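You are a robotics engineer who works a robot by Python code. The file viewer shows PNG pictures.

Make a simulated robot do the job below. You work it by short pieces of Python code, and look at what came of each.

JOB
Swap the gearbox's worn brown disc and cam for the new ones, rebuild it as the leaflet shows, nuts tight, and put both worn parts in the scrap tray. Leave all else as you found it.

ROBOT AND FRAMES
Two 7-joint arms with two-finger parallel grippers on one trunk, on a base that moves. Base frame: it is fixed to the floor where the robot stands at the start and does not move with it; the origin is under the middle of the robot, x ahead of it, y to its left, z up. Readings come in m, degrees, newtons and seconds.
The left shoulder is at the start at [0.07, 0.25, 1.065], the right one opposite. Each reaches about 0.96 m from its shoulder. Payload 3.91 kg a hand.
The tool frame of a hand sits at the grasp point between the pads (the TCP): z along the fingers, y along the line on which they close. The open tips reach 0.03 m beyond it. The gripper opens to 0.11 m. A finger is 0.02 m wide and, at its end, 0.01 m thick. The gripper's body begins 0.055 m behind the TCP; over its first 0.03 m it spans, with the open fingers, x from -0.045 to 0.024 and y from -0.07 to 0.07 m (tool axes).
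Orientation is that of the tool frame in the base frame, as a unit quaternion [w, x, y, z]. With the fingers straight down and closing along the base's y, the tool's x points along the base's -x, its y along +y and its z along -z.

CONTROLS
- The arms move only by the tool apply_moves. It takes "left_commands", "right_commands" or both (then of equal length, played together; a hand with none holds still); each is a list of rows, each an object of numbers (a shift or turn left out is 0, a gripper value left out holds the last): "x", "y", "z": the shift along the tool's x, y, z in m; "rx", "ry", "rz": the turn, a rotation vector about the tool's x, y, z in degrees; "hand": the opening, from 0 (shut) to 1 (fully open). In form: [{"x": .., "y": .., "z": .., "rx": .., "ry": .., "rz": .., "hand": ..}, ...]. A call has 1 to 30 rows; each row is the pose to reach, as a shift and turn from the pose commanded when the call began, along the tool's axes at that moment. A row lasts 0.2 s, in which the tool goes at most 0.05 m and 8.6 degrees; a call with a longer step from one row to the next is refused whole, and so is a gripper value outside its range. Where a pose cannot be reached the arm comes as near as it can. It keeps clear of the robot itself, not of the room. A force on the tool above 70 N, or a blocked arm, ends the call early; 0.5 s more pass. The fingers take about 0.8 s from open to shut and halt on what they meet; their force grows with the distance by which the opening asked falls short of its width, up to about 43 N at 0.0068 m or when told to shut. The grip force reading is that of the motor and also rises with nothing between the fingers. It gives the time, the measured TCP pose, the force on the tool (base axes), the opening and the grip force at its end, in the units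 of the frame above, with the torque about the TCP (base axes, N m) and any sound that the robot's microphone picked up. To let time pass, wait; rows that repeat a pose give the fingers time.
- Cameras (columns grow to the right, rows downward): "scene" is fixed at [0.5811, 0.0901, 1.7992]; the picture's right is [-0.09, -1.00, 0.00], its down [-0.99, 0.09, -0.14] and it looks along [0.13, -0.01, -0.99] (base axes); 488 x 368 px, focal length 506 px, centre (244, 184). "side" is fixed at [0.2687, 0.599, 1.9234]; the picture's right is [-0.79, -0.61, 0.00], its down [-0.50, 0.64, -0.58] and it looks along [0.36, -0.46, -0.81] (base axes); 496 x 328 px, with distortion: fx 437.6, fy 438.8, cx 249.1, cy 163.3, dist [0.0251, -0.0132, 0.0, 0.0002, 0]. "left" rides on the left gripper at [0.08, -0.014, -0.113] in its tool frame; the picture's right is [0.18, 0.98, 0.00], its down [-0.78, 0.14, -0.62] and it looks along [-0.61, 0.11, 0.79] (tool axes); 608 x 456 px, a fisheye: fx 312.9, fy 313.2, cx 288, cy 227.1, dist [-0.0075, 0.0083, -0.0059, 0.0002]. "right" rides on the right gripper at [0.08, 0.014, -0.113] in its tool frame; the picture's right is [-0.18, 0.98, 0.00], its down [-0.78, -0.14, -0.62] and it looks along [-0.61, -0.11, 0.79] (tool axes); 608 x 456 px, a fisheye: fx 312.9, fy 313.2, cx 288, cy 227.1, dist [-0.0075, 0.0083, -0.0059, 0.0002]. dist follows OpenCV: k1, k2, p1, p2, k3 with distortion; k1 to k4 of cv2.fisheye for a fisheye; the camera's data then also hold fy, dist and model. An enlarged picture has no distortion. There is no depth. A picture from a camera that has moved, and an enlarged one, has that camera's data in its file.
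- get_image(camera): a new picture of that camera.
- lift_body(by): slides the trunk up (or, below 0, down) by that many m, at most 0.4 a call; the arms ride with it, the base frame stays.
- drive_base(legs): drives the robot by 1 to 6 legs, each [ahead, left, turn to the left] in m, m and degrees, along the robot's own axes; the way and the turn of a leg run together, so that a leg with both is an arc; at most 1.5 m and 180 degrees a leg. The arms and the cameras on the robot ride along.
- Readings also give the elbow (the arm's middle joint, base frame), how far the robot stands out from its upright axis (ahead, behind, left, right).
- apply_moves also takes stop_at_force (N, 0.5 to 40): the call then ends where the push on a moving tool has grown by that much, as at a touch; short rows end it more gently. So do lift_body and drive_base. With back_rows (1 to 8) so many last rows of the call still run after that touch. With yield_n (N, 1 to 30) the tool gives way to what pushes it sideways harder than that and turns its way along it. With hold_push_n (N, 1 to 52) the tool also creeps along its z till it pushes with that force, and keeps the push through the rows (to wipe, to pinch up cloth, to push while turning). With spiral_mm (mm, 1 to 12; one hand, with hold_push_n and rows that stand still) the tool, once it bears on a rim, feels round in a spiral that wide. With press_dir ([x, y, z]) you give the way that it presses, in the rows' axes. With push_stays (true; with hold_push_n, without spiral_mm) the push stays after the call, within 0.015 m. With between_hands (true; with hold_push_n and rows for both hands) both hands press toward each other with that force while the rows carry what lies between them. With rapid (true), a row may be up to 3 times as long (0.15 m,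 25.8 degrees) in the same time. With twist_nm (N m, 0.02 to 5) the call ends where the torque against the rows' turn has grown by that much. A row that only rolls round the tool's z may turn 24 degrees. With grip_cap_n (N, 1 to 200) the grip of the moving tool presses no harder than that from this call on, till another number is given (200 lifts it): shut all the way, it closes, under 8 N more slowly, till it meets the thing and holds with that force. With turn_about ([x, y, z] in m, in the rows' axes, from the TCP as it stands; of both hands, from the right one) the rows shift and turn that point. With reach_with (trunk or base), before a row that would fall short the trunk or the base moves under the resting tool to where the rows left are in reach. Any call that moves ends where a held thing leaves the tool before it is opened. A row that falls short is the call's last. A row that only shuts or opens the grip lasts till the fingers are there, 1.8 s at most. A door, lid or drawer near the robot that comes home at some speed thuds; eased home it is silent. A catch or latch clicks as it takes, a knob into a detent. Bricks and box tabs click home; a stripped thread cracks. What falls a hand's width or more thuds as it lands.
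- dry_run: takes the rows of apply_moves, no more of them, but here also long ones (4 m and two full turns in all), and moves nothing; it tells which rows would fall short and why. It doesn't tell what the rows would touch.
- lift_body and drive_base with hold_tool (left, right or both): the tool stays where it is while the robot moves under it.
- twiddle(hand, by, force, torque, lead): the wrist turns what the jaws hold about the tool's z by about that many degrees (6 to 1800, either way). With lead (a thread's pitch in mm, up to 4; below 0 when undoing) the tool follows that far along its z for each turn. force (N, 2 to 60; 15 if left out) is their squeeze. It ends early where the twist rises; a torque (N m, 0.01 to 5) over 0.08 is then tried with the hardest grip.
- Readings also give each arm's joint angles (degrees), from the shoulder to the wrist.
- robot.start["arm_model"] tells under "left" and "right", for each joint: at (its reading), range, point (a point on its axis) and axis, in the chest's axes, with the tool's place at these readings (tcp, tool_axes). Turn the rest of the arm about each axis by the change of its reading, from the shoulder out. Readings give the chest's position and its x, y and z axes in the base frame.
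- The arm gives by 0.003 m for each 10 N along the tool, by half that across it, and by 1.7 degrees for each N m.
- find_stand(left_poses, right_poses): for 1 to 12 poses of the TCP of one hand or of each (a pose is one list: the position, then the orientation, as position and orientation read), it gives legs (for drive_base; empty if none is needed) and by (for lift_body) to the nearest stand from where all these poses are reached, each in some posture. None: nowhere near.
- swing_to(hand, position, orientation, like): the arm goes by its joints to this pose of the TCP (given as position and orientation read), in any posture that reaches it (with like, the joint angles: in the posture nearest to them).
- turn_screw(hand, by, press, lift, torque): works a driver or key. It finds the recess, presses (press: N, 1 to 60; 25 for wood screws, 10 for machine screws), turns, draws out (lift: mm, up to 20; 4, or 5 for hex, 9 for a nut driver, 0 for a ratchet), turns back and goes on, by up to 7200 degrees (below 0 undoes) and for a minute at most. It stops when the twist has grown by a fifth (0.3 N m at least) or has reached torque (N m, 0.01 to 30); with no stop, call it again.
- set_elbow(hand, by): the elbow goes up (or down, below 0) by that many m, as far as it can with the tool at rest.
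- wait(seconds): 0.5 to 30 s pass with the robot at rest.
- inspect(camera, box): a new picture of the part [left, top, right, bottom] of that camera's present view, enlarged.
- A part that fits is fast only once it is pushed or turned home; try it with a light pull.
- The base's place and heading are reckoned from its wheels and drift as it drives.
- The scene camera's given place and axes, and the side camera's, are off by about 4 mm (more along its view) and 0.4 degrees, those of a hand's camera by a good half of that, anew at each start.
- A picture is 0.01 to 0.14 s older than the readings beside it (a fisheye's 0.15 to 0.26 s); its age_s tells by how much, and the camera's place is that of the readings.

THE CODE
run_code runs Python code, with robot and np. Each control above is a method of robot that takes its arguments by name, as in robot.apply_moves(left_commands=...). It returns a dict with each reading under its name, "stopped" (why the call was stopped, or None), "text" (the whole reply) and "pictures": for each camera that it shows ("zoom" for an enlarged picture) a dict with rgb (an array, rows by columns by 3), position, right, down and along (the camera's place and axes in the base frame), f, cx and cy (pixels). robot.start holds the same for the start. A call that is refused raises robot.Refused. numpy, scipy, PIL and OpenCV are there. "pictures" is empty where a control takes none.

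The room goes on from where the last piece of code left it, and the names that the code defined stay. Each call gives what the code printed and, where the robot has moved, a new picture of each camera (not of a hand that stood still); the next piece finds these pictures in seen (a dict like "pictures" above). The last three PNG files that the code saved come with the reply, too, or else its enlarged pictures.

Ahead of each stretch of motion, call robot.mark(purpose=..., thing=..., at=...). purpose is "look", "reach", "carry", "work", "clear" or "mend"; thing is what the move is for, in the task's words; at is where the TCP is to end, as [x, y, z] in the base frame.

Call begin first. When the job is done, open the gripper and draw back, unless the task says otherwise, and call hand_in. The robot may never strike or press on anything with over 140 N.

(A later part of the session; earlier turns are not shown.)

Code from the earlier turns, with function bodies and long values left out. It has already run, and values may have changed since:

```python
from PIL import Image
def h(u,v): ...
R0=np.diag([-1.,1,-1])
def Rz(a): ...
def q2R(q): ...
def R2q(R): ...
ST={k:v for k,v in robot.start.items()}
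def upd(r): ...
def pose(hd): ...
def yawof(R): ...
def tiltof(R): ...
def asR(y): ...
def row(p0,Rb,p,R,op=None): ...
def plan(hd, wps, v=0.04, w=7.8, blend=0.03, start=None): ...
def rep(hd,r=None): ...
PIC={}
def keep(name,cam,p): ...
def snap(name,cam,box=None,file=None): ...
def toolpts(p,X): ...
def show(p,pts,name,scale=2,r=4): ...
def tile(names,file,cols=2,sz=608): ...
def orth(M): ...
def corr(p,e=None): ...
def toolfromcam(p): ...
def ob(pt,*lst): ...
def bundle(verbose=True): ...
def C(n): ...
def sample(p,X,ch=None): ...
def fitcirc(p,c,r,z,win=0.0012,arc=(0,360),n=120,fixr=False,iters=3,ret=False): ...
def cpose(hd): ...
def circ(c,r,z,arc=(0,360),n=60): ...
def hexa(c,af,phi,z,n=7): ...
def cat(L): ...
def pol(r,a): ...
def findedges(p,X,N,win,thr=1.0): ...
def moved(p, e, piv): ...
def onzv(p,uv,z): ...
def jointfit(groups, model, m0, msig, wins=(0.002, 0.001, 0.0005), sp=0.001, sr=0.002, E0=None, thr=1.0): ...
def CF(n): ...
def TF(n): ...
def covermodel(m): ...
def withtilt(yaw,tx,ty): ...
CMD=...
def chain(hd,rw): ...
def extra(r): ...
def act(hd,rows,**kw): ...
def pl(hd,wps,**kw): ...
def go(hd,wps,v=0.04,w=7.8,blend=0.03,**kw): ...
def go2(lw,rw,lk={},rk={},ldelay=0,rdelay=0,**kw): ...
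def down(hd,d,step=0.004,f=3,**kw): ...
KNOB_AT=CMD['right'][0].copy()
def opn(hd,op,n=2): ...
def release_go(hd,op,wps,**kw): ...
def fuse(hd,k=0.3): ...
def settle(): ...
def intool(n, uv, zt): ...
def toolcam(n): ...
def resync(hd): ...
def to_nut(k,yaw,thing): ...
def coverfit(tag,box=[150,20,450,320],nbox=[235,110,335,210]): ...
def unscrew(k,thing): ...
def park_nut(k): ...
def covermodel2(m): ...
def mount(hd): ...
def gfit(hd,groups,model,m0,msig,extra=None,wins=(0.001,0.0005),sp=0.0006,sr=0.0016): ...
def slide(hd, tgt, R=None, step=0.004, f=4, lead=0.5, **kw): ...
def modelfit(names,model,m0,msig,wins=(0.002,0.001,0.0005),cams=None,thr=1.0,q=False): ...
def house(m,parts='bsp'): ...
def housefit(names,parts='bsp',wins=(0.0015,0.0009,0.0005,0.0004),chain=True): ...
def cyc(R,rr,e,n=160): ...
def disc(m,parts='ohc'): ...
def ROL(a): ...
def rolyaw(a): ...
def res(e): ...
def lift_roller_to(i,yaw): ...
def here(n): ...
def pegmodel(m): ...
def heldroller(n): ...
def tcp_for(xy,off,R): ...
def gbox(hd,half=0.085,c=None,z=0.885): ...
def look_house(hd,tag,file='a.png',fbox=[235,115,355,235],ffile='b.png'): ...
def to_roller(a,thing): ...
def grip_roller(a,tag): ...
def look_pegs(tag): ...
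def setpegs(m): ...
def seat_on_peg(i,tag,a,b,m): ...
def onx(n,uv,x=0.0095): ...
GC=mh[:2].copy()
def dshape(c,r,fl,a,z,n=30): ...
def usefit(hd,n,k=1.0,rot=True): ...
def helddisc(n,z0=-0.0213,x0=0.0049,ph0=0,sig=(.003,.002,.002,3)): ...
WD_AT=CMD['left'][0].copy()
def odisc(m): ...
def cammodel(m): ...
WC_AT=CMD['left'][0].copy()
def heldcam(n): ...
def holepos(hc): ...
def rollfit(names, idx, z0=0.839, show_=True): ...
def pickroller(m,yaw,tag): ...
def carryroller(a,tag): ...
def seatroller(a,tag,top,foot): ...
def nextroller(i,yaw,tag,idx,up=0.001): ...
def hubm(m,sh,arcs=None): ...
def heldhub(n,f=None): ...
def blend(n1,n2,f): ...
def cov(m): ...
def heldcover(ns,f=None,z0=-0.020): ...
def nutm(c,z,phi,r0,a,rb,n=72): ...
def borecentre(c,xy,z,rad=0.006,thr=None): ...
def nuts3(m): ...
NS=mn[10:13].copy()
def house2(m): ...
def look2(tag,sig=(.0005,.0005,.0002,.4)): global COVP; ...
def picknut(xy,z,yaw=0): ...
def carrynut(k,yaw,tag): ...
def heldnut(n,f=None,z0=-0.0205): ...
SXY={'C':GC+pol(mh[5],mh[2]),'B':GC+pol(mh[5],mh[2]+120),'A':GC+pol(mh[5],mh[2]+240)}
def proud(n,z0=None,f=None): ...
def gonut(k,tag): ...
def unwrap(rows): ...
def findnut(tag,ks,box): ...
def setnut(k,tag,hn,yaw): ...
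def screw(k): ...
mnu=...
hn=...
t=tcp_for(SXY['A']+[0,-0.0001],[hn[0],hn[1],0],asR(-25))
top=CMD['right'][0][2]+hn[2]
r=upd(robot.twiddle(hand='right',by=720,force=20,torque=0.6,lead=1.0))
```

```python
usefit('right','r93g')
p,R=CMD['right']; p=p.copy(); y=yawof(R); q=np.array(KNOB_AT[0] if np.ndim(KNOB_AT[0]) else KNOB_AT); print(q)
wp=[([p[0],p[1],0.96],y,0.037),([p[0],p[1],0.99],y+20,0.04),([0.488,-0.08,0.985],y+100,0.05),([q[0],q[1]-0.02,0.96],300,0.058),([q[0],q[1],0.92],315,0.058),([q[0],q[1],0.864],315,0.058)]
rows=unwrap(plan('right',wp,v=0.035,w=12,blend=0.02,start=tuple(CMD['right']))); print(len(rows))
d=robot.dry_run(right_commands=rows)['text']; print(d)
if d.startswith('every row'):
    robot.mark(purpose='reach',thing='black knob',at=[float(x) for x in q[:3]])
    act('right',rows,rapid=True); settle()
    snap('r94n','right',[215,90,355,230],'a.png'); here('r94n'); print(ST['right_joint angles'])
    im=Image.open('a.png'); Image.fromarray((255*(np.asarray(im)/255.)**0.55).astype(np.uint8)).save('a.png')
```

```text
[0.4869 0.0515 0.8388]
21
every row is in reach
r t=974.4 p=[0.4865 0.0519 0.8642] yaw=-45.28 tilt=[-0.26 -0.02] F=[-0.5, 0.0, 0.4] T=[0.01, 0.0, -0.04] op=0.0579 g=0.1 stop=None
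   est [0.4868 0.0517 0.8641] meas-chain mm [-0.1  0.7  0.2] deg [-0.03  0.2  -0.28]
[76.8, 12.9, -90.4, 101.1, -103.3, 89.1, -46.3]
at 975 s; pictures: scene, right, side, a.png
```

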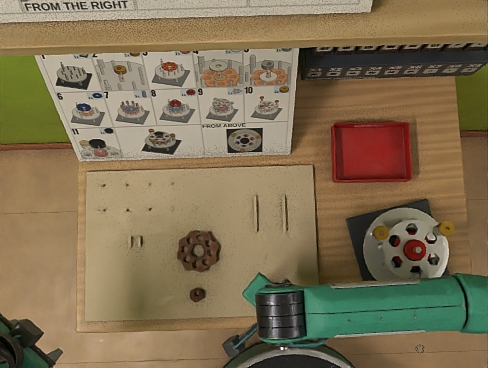

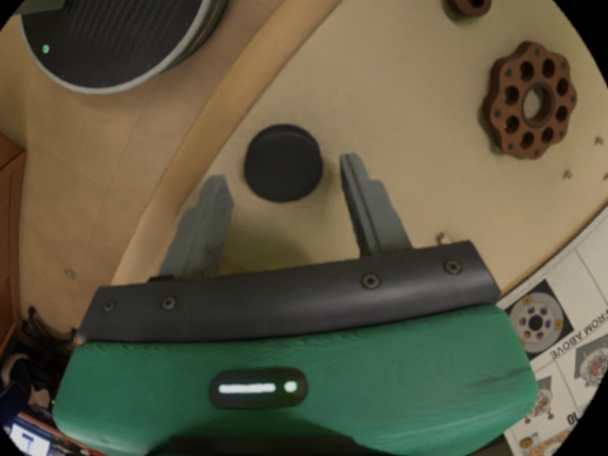

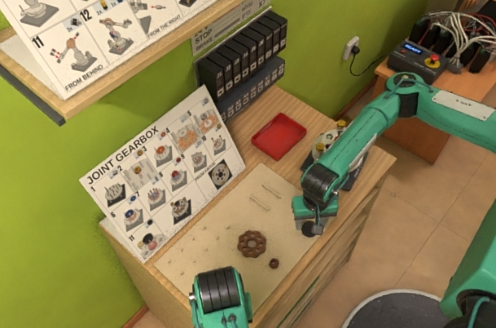

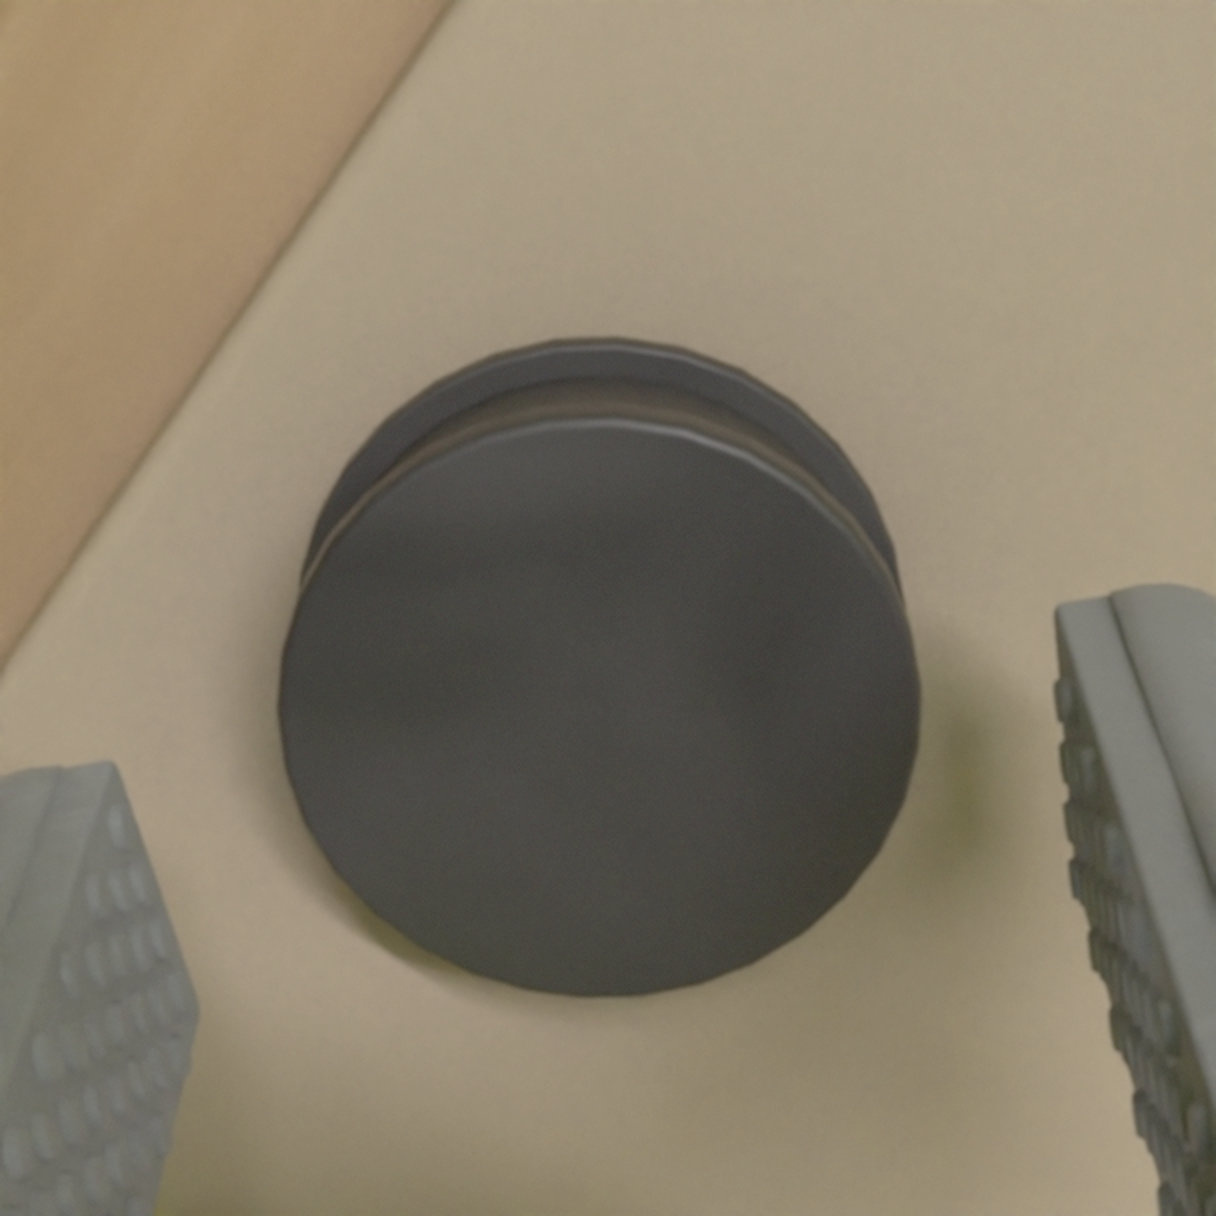

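```python
def knobm(c,zb,R,H,a0=0):
    return cat([circ(np.array(c),R,zb+H,(a0-95,a0+95),60),circ(np.array(c),R,zb,(a0+120,a0+240),40)])
mk=modelfit(['r94n'],lambda m:knobm(m[:2],m[2],m[3],m[4],-45),[q[0],q[1],0.808,0.022,0.0145],[.002,.002,.0003,.001,.002],wins=(0.002,0.001,0.0005,0.0003),thr=0.5)
show(CF('r94n'),knobm(mk[:2],*mk[2:],-45)[0],'a.png',r=1); print(np.round(mk[3:]*1e3,2))
KR,KH=mk[3:]
def heldknob(n,f=None,zb=-0.031):
    t=toolcam(n)
    mod=lambda m:cat([circ(m[:2],KR,m[2]+KH,(-60,60),50),circ(m[:2],KR,m[2],(130,230),40)])
    m=modelfit(None,mod,[0,0,zb],[.002,.002,.002],wins=(0.002,0.001,0.0005,0.0003),cams=[t],thr=0.2,q=True)
    print(n,'knob bottom in tool mm',np.round(m*1e3,2))
    if f: show(t,mod(m)[0],f,r=1)
    return m
for n in ['r3g','r4g','r5m','r6m']: k_=heldknob(n,'b.png' if n=='r3g' else None)
jointfit([['r3g']],lambda m:cov(np.array([0.5559,-0.2011,0.8998,-61.38])),[0.],[1e-6],wins=(0.002,0.001,0.0005,0.0004),thr=0.5)
k3=heldknob('r3g'); p,R=TF('r3g'); print('seated knob bottom',p+R@R0@k3)
```

```text
fit [0.4864 0.0515 0.808  0.0217 0.0142] n 100 inl 100
[21.68 14.22]
r3g knob bottom in tool mm [ -0.37  -0.14 -30.56]
r4g knob bottom in tool mm [ -0.29  -0.17 -30.67]
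r5m knob bottom in tool mm [  0.07  -0.22 -31.26]
r6m knob bottom in tool mm [  0.05  -0.24 -31.22]
r3g fit [ 0.5563 -0.2013  0.9425] -45.01 [0.15 0.3 ] | cam-fit [0.63 0.7  0.3 ] [-0.03  0.03 -0.02] | read-fit [ 0.57 -1.55 -0.69] n [266]
r3g knob bottom in tool mm [ -0.37  -0.14 -30.56]
seated knob bottom [ 0.556  -0.2009  0.9119]
at 975 s; pictures: a.png, b.png
```

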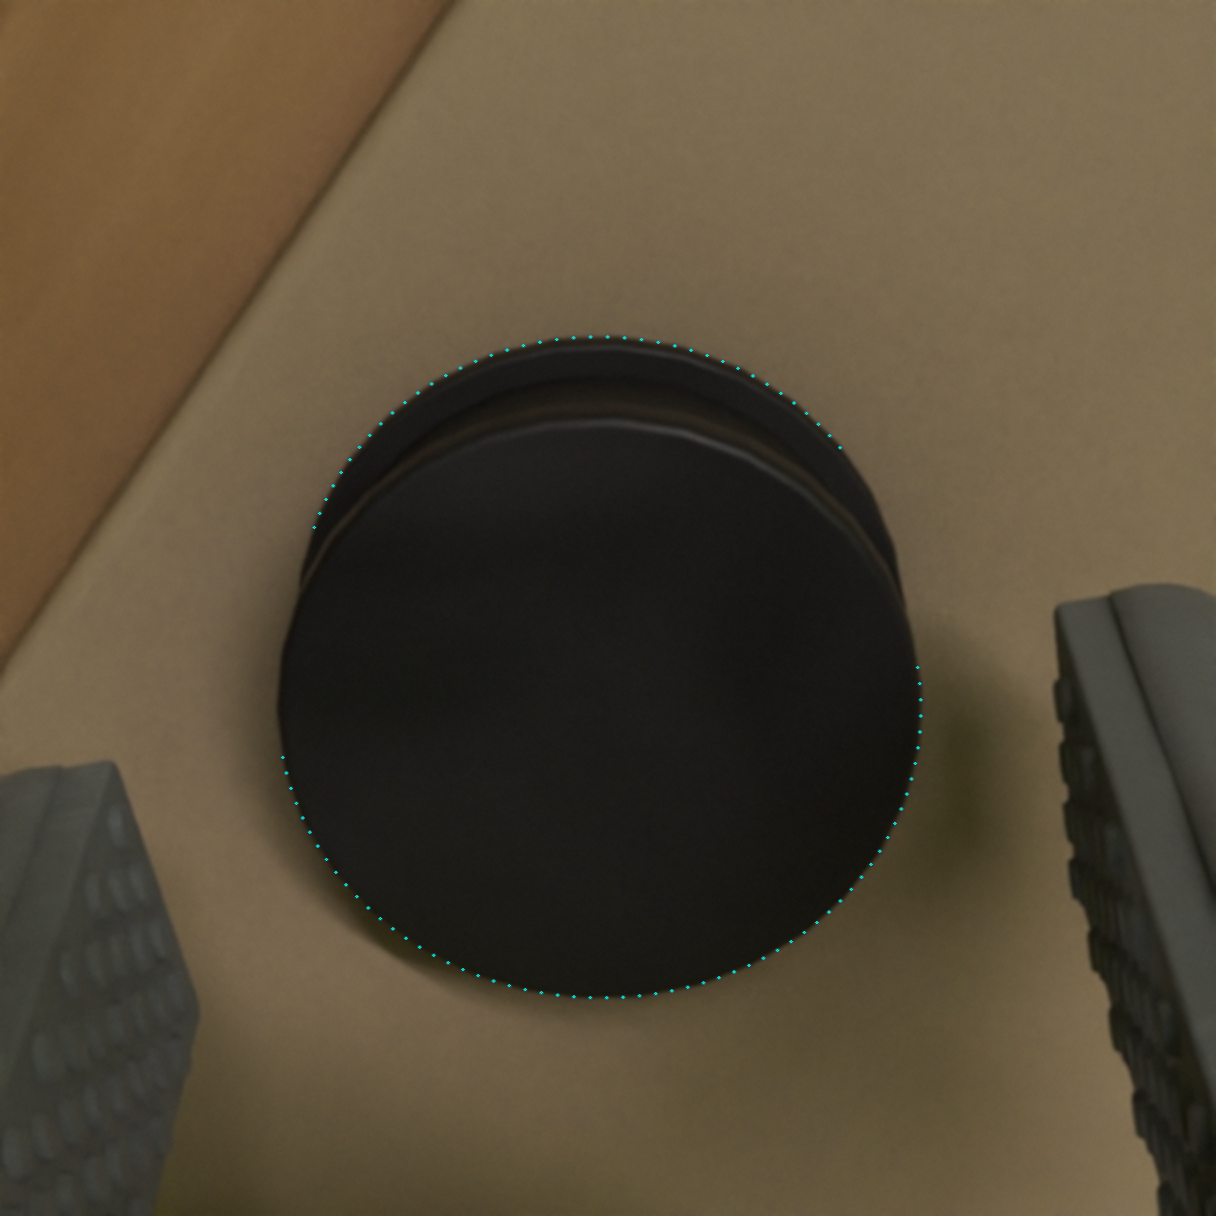

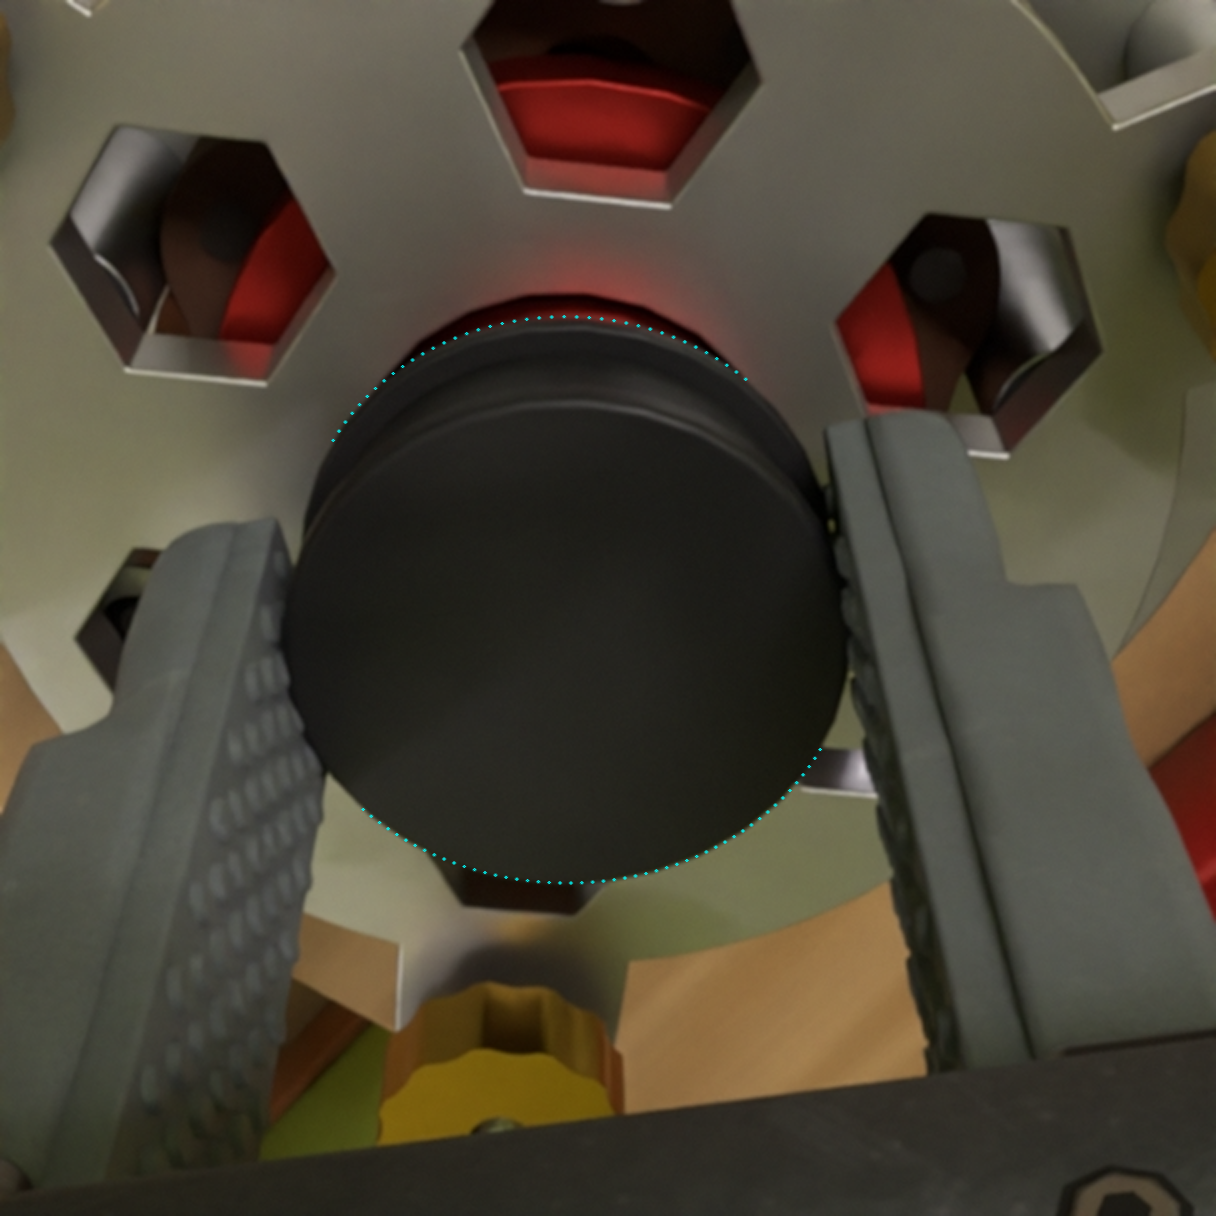

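```python
ms=modelfit(['r93g','r93d'],lambda m:circ(m[:2],0.0048,m[2],n=40),[GC[0],GC[1],0.9228],[.002,.002,.0002],wins=(0.0012,0.0006,0.0003),thr=0.4)
r=slide('right',[mk[0],mk[1],0.8396],R=-45,step=0.006,f=None,lead=0.5)
act('right',[dict(hand=0.0)],grip_cap_n=35)
assert 0.041<ST['right_opening']<0.045
robot.mark(purpose='carry',thing='black knob',at=[float(ms[0]),float(ms[1]),0.943])
p,R=CMD['right']; p=p.copy(); t=ms[:2]
wp=[([p[0],p[1],0.885],R,None),([p[0]+0.012,p[1]-0.05,0.985],-45,None),([t[0],t[1],0.995],-45,None),([t[0],t[1],0.975],-45,None),([t[0],t[1],0.9595],-45,None)]
go('right',wp,blend=0.02); settle()
m=look2('r95'); kh=heldknob('r95d','b.png'); p,R=TF('r95g'); kc=p+R@R0@kh; print('knob bottom',kc,'diff mm',(kc[:2]-ms[:2])*1e3)
```

```text
fit [ 0.5558 -0.2006  0.9226] n 80 inl 80
r t=976.2 p=[0.4865 0.0498 0.8397] yaw=-45.28 tilt=[-0.36  0.03] F=[0.4, 0.2, 1.1] T=[-0.02, 0.0, 0.01] op=0.0579 g=0.0 stop=None
   est [0.4864 0.0513 0.8397] meas-chain mm [ 0.1 -0.6  0.3] deg [-0.01  0.3  -0.33]
r t=977.2 p=[0.4864 0.0497 0.84  ] yaw=-44.92 tilt=[ 0.06 -0.15] F=[0.0, 0.2, -0.5] T=[0.02, 0.0, 0.0] op=0.0428 g=31.7 stop=None
   est [0.4863 0.0512 0.8397] meas-chain mm [-0.4 -0.4  0. ] deg [-0.17 -0.16  0.16]
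r t=980.2 p=[ 0.5569 -0.2021  0.9578] yaw=-45.03 tilt=[0.09 0.21] F=[-0.4, 0.3, -0.1] T=[0.01, 0.0, -0.01] op=0.0428 g=32.3 stop=None
   est [ 0.556  -0.2008  0.9591] meas-chain mm [ 0.6 -0.5 -1.3] deg [ 0.09 -0.07  0.  ]
r95g fit [ 0.5562 -0.2011  0.9587] -44.94 [0.03 0.06] | cam-fit [-0.57  0.85  0.14] [-0.09 -0.05 -0.02] | read-fit [ 0.56 -1.17 -0.66] n [374, 278, 142]
cover [  0.5552  -0.201    0.8997 -61.4073]
r95d knob bottom in tool mm [ -0.07  -0.14 -31.45]
knob bottom [ 0.5561 -0.2011  0.9272] diff mm [ 0.306  -0.5074]
at 981 s; pictures: scene, right, side, a.png, b.png
```

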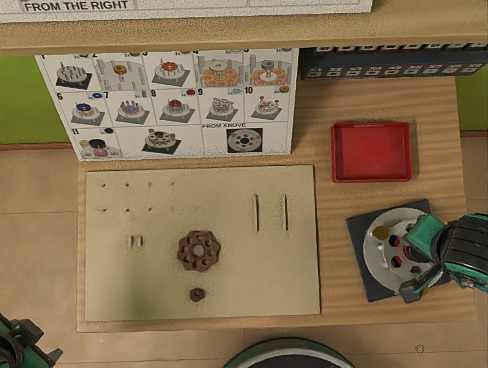

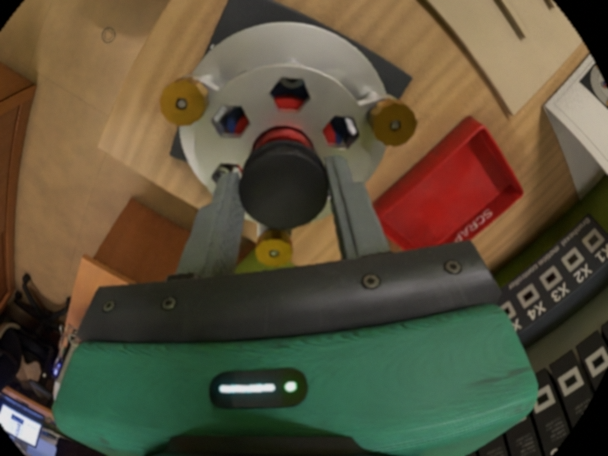

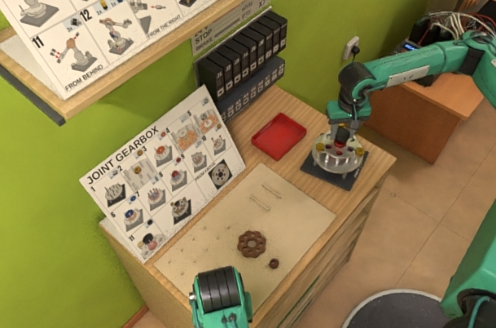

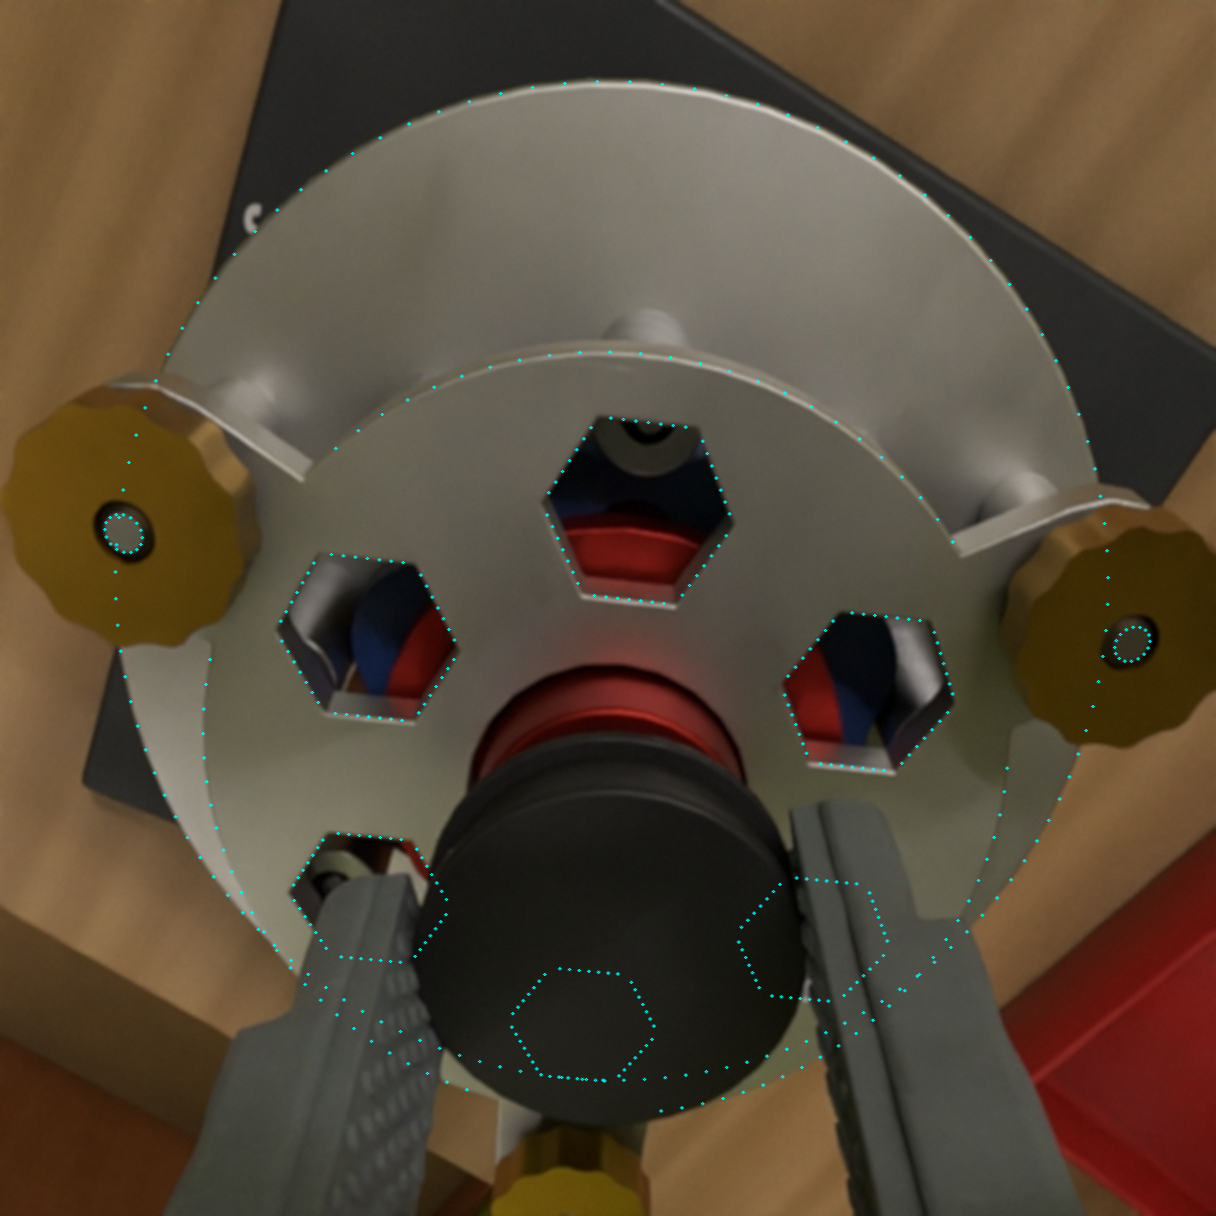

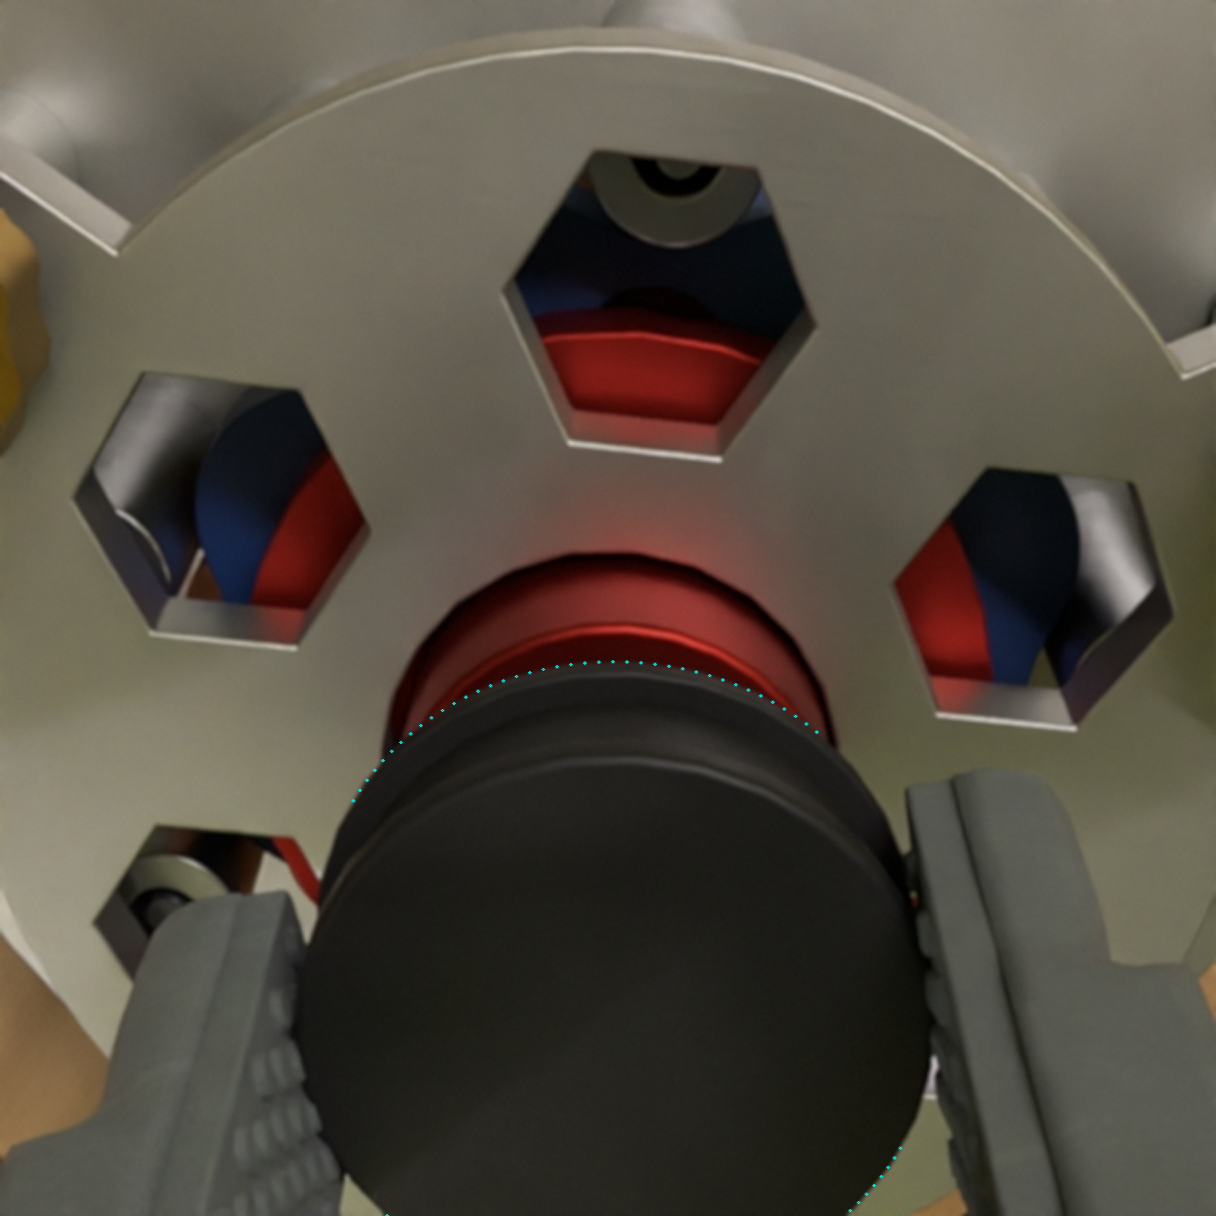

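```python
usefit('right','r95g'); t=tcp_for([0.5558,-0.2008],[kh[0],kh[1],0],asR(-45))
r=slide('right',[t[0],t[1],0.9405],R=-45,step=0.0015,f=7,lead=0.16); settle(); rep('right')
m=look2('r96'); kh2=heldknob('r96d','b.png'); p,R=TF('r96g'); print('knob bottom',p+R@R0@kh2)
```

```text
r t=984.2 p=[ 0.5566 -0.2014  0.9429] yaw=-44.92 tilt=[0.09 0.21] F=[0.3, 0.2, 0.3] T=[-0.01, -0.09, 0.0] op=0.0428 g=31.3 stop=stopped in row 13 (right hand): the force on the tool changed by as much as was asked; the commanded pose now lies on the row's line, as far along as the tool got
  > heard: snap
  > stopped in row 13 (right hand): the force on the tool changed by as much as was asked; the commanded pose now lies on the row's line, as far along as the tool got
   est [ 0.556  -0.2011  0.9434] meas-chain mm [ 0.1 -0.4  2.9] deg [ 0.12 -0.06  0.06]
r t=984.7 p=[ 0.5566 -0.2014  0.9429] yaw=-44.92 tilt=[0.09 0.21] F=[-0.6, -0.2, -0.4] T=[-0.01, -0.01, -0.01] op=0.0428 g=31.4 stop=None
r96g fit [ 0.5561 -0.2011  0.943 ] -44.93 [ 0.1 -0. ] | cam-fit [-0.65  0.27  0.89] [ 0.04  0.05 -0.02] | read-fit [ 0.52 -0.29 -0.11] n [381, 282, 156]
cover [  0.5552  -0.201    0.8998 -61.3796]
r96d knob bottom in tool mm [ -0.23  -0.11 -31.1 ]
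knob bottom [ 0.5559 -0.201   0.9119]
at 985 s; pictures: scene, right, side, a.png, b.png
```

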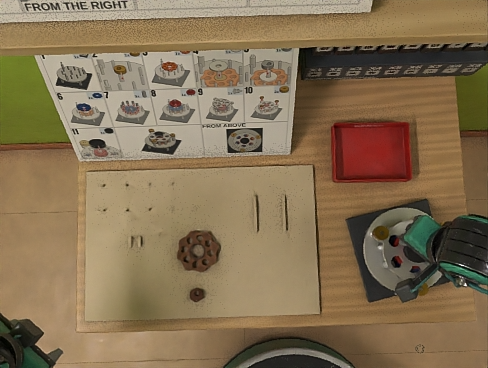

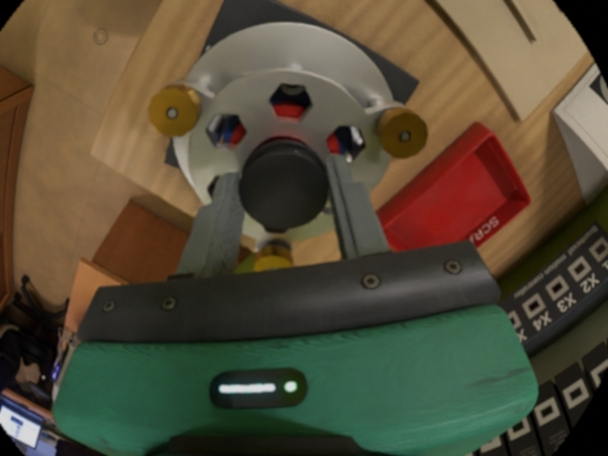

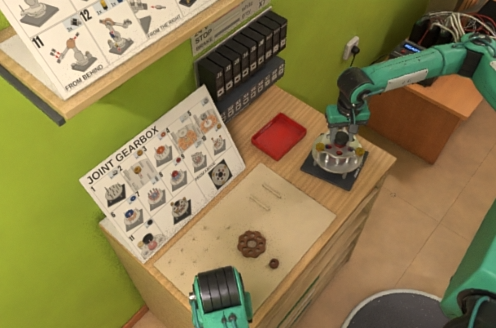

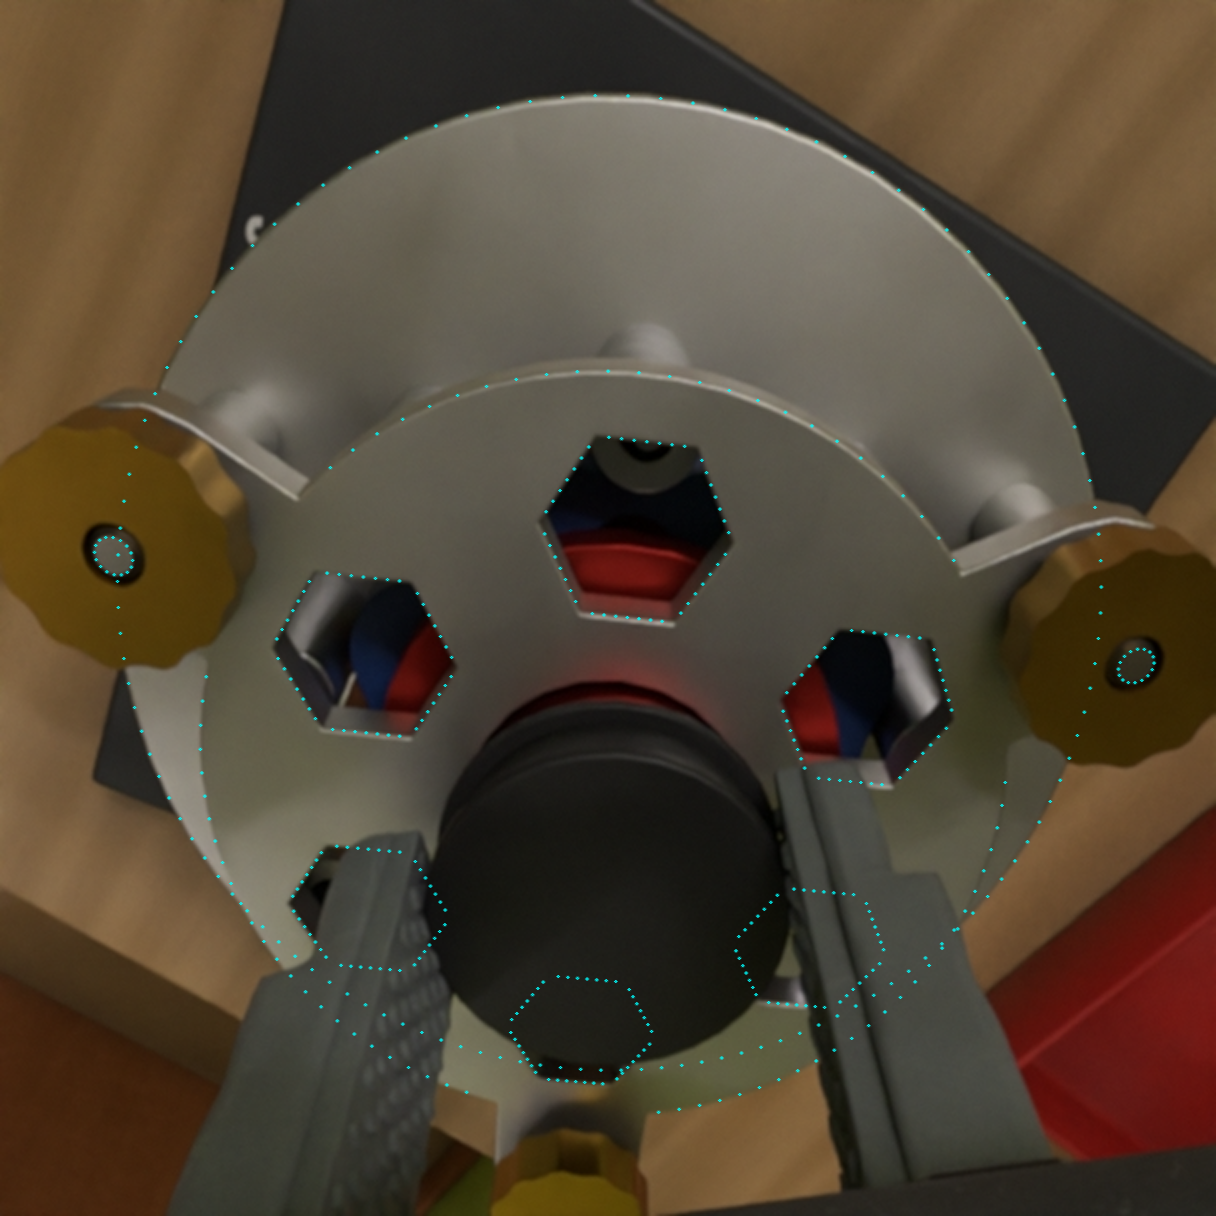

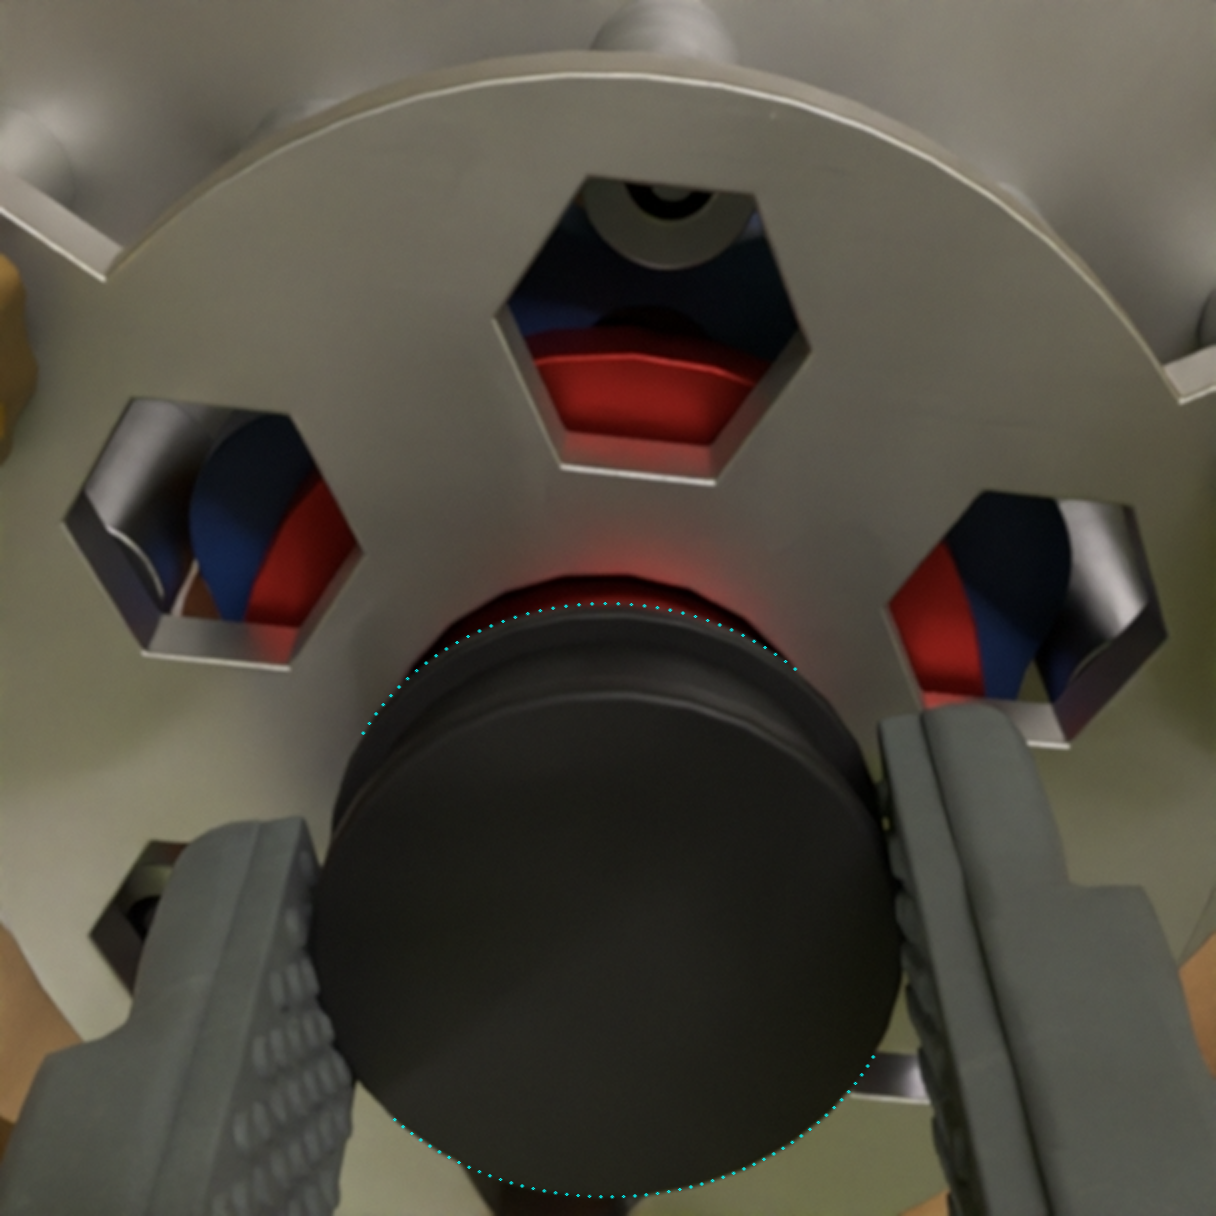

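```python
snap('s97','scene',[320,105,425,195],'a.png'); snap('d97','side',[240,100,320,170],'b.png'); snap('r97t','right',[365,105,545,265],'c.png')
PIC['r97t']['E']=PIC['r96g']['E']; PIC['r97t']['piv']=PIC['r96g']['piv']
print(WD_AT,WC_AT)
```

```text
[0.5869 0.191  0.84  ] [0.505  0.1932 0.8398]
at 985 s; pictures: a.png, b.png, c.png
```

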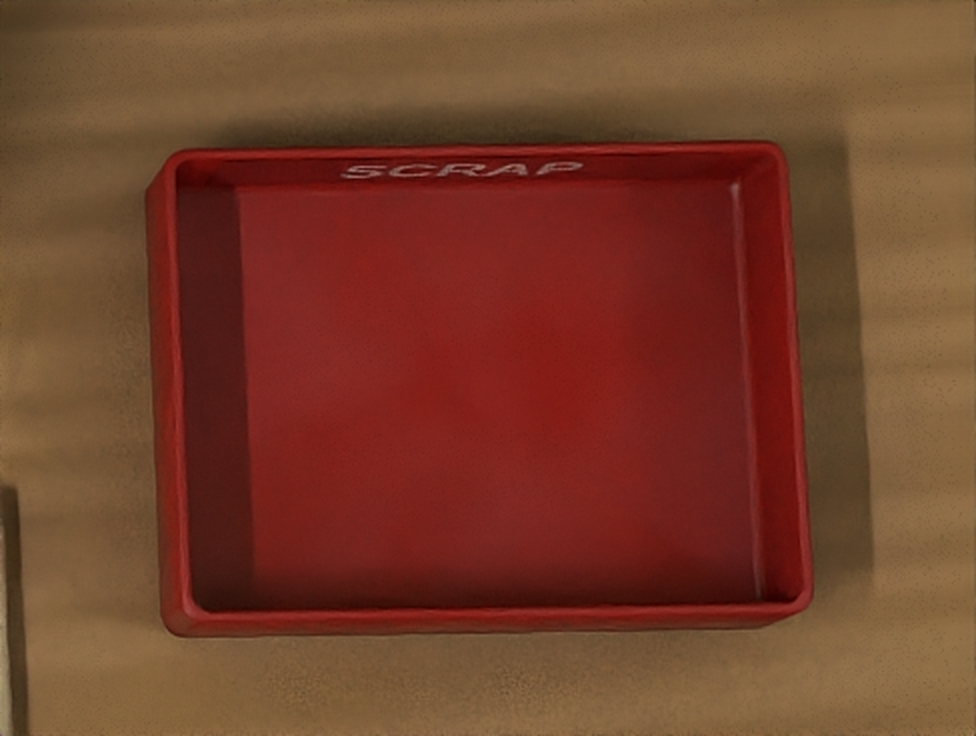

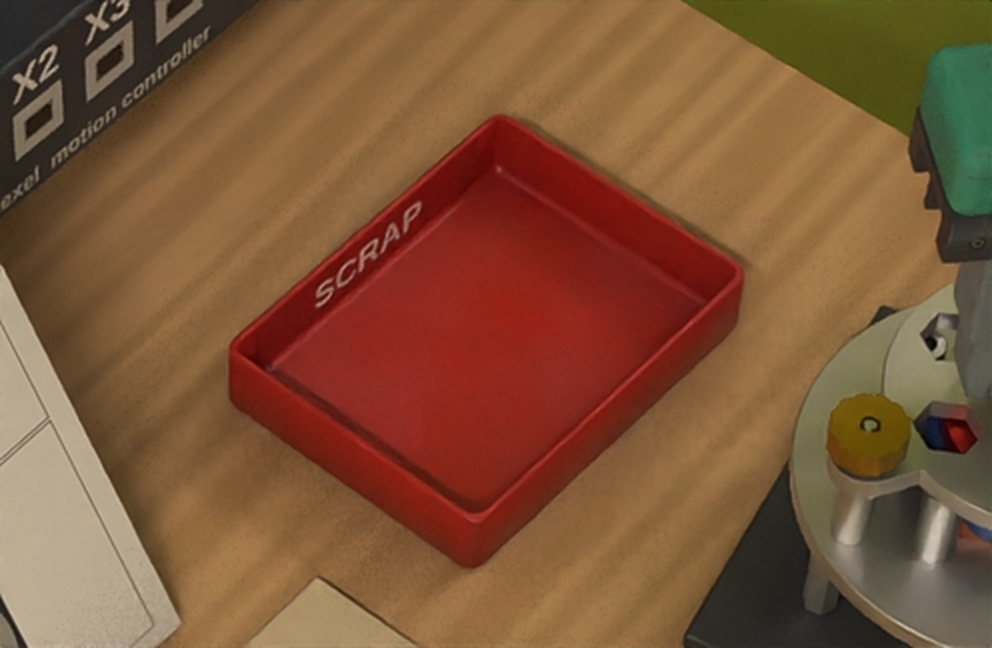

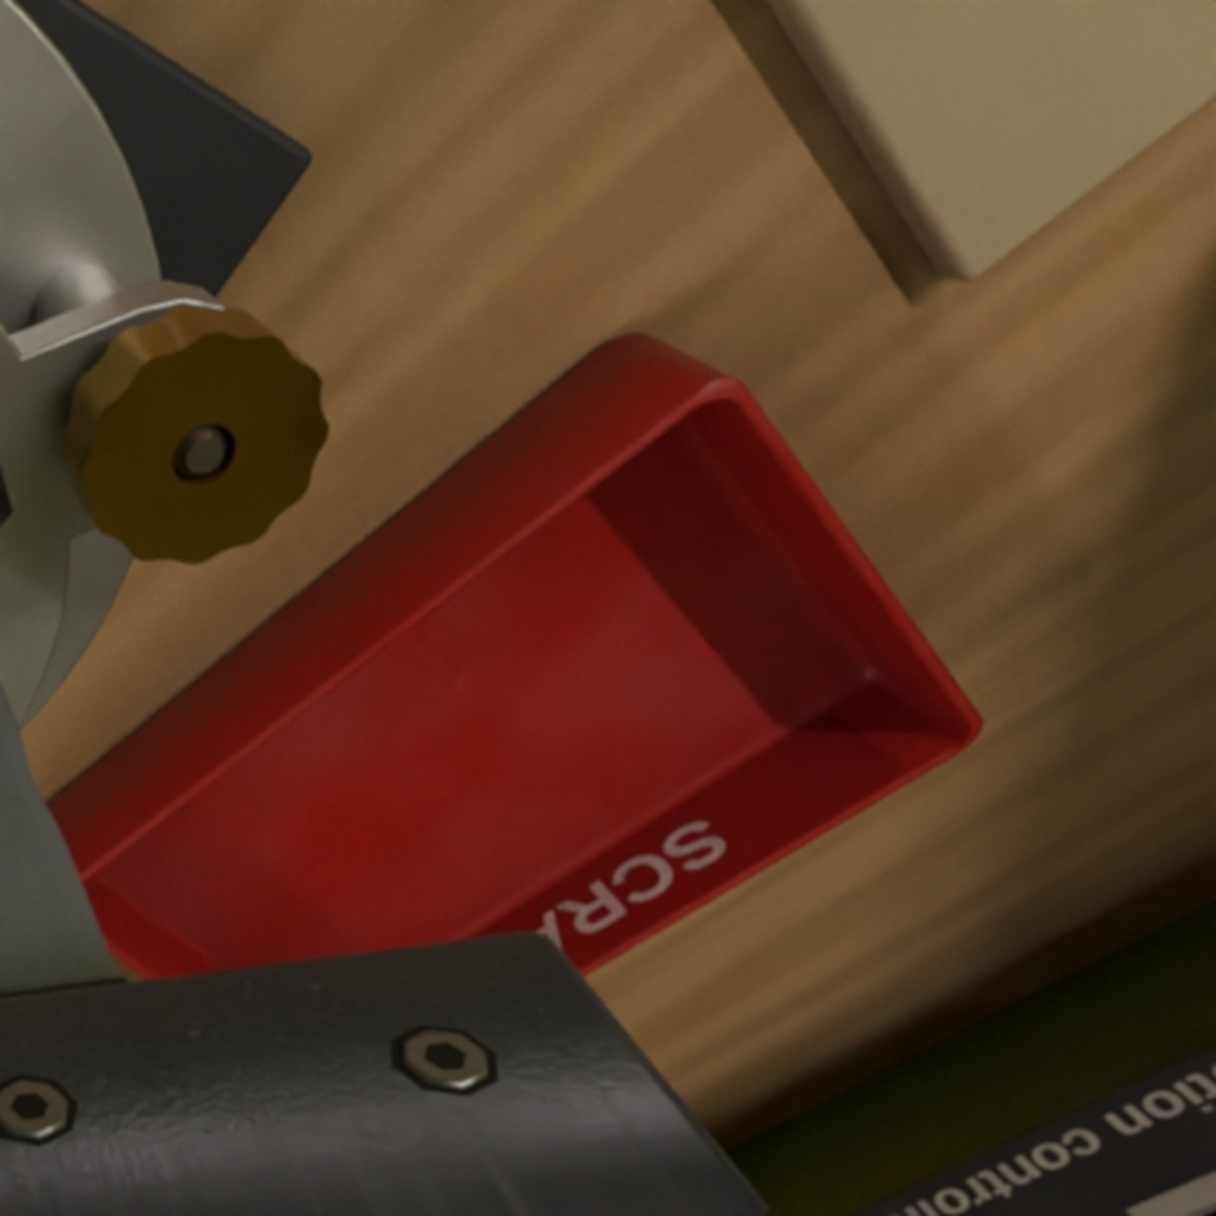

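```python
def rayd(c,u,v):
    u,v=h(u,v); d=c['along']+np.array(c['right'])*(u-c['cx'])/c['f']+np.array(c['down'])*(v-c['cy'])/c['f']; return np.array(c['position']),d/np.linalg.norm(d)
def tri2(L):
    A=np.zeros((3,3)); b=np.zeros(3)
    for o,d in L: M=np.eye(3)-np.outer(d,d); A+=M; b+=M@o
    x=np.linalg.solve(A,b); return x,[round(float(np.linalg.norm(np.cross(x-o,d)))*1e3,1) for o,d in L]
def cm(n):
    c=CF(n) if n.startswith('r') else C(n); return {k:(np.array(v) if k in('position','right','down','along') else v) for k,v in c.items()}
s,dd,rr=cm('s97'),cm('d97'),cm('r97t')
cor={'far-left':[(s,177,157),(dd,236,347),(rr,972,727)],'near-left':[(s,190,615),(dd,476,515),(rr,728,392)],'far-right':[(s,778,150),(dd,499,121)],'near-right':[(s,803,603),(dd,738,268)],
     'floor far-left':[(dd,270,371),(rr,868,675)],'floor far-right':[(s,735,187),(dd,498,169)]}
for k,L in cor.items(): print(k,*tri2([rayd(*x) for x in L]))
p,R=CMD['right']
for nm,wp in (('disc',[([p[0],p[1],0.99],-45,None),([0.5875,0.1865,0.96],8.7,None),([0.5875,0.1865,0.84],8.7,None),([0.5875,0.15,0.93],5,None),([0.745,-0.18,0.93],-4,None),([0.745,-0.18,0.835],-4,None)]),):
    rows=plan('right',wp,v=0.07,w=15,start=tuple(CMD['right'])); print(nm,len(rows),robot.dry_run(right_commands=rows)['text'])
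```

```text
far-left [ 0.807  -0.1021  0.8301] [0.8, 0.8, 1.2]
near-left [ 0.6986 -0.0933  0.8324] [1.1, 0.3, 1.0]
far-right [ 0.7976 -0.2462  0.8259] [0.2, 0.2]
near-right [ 0.6879 -0.2345  0.8346] [0.5, 0.5]
floor far-left [ 0.7947 -0.1069  0.8179] [2.8, 2.8]
floor far-right [ 0.7934 -0.2412  0.8074] [0.1, 0.1]
disc 18 every row is in reach
at 985 s; pictures: scene, side
```

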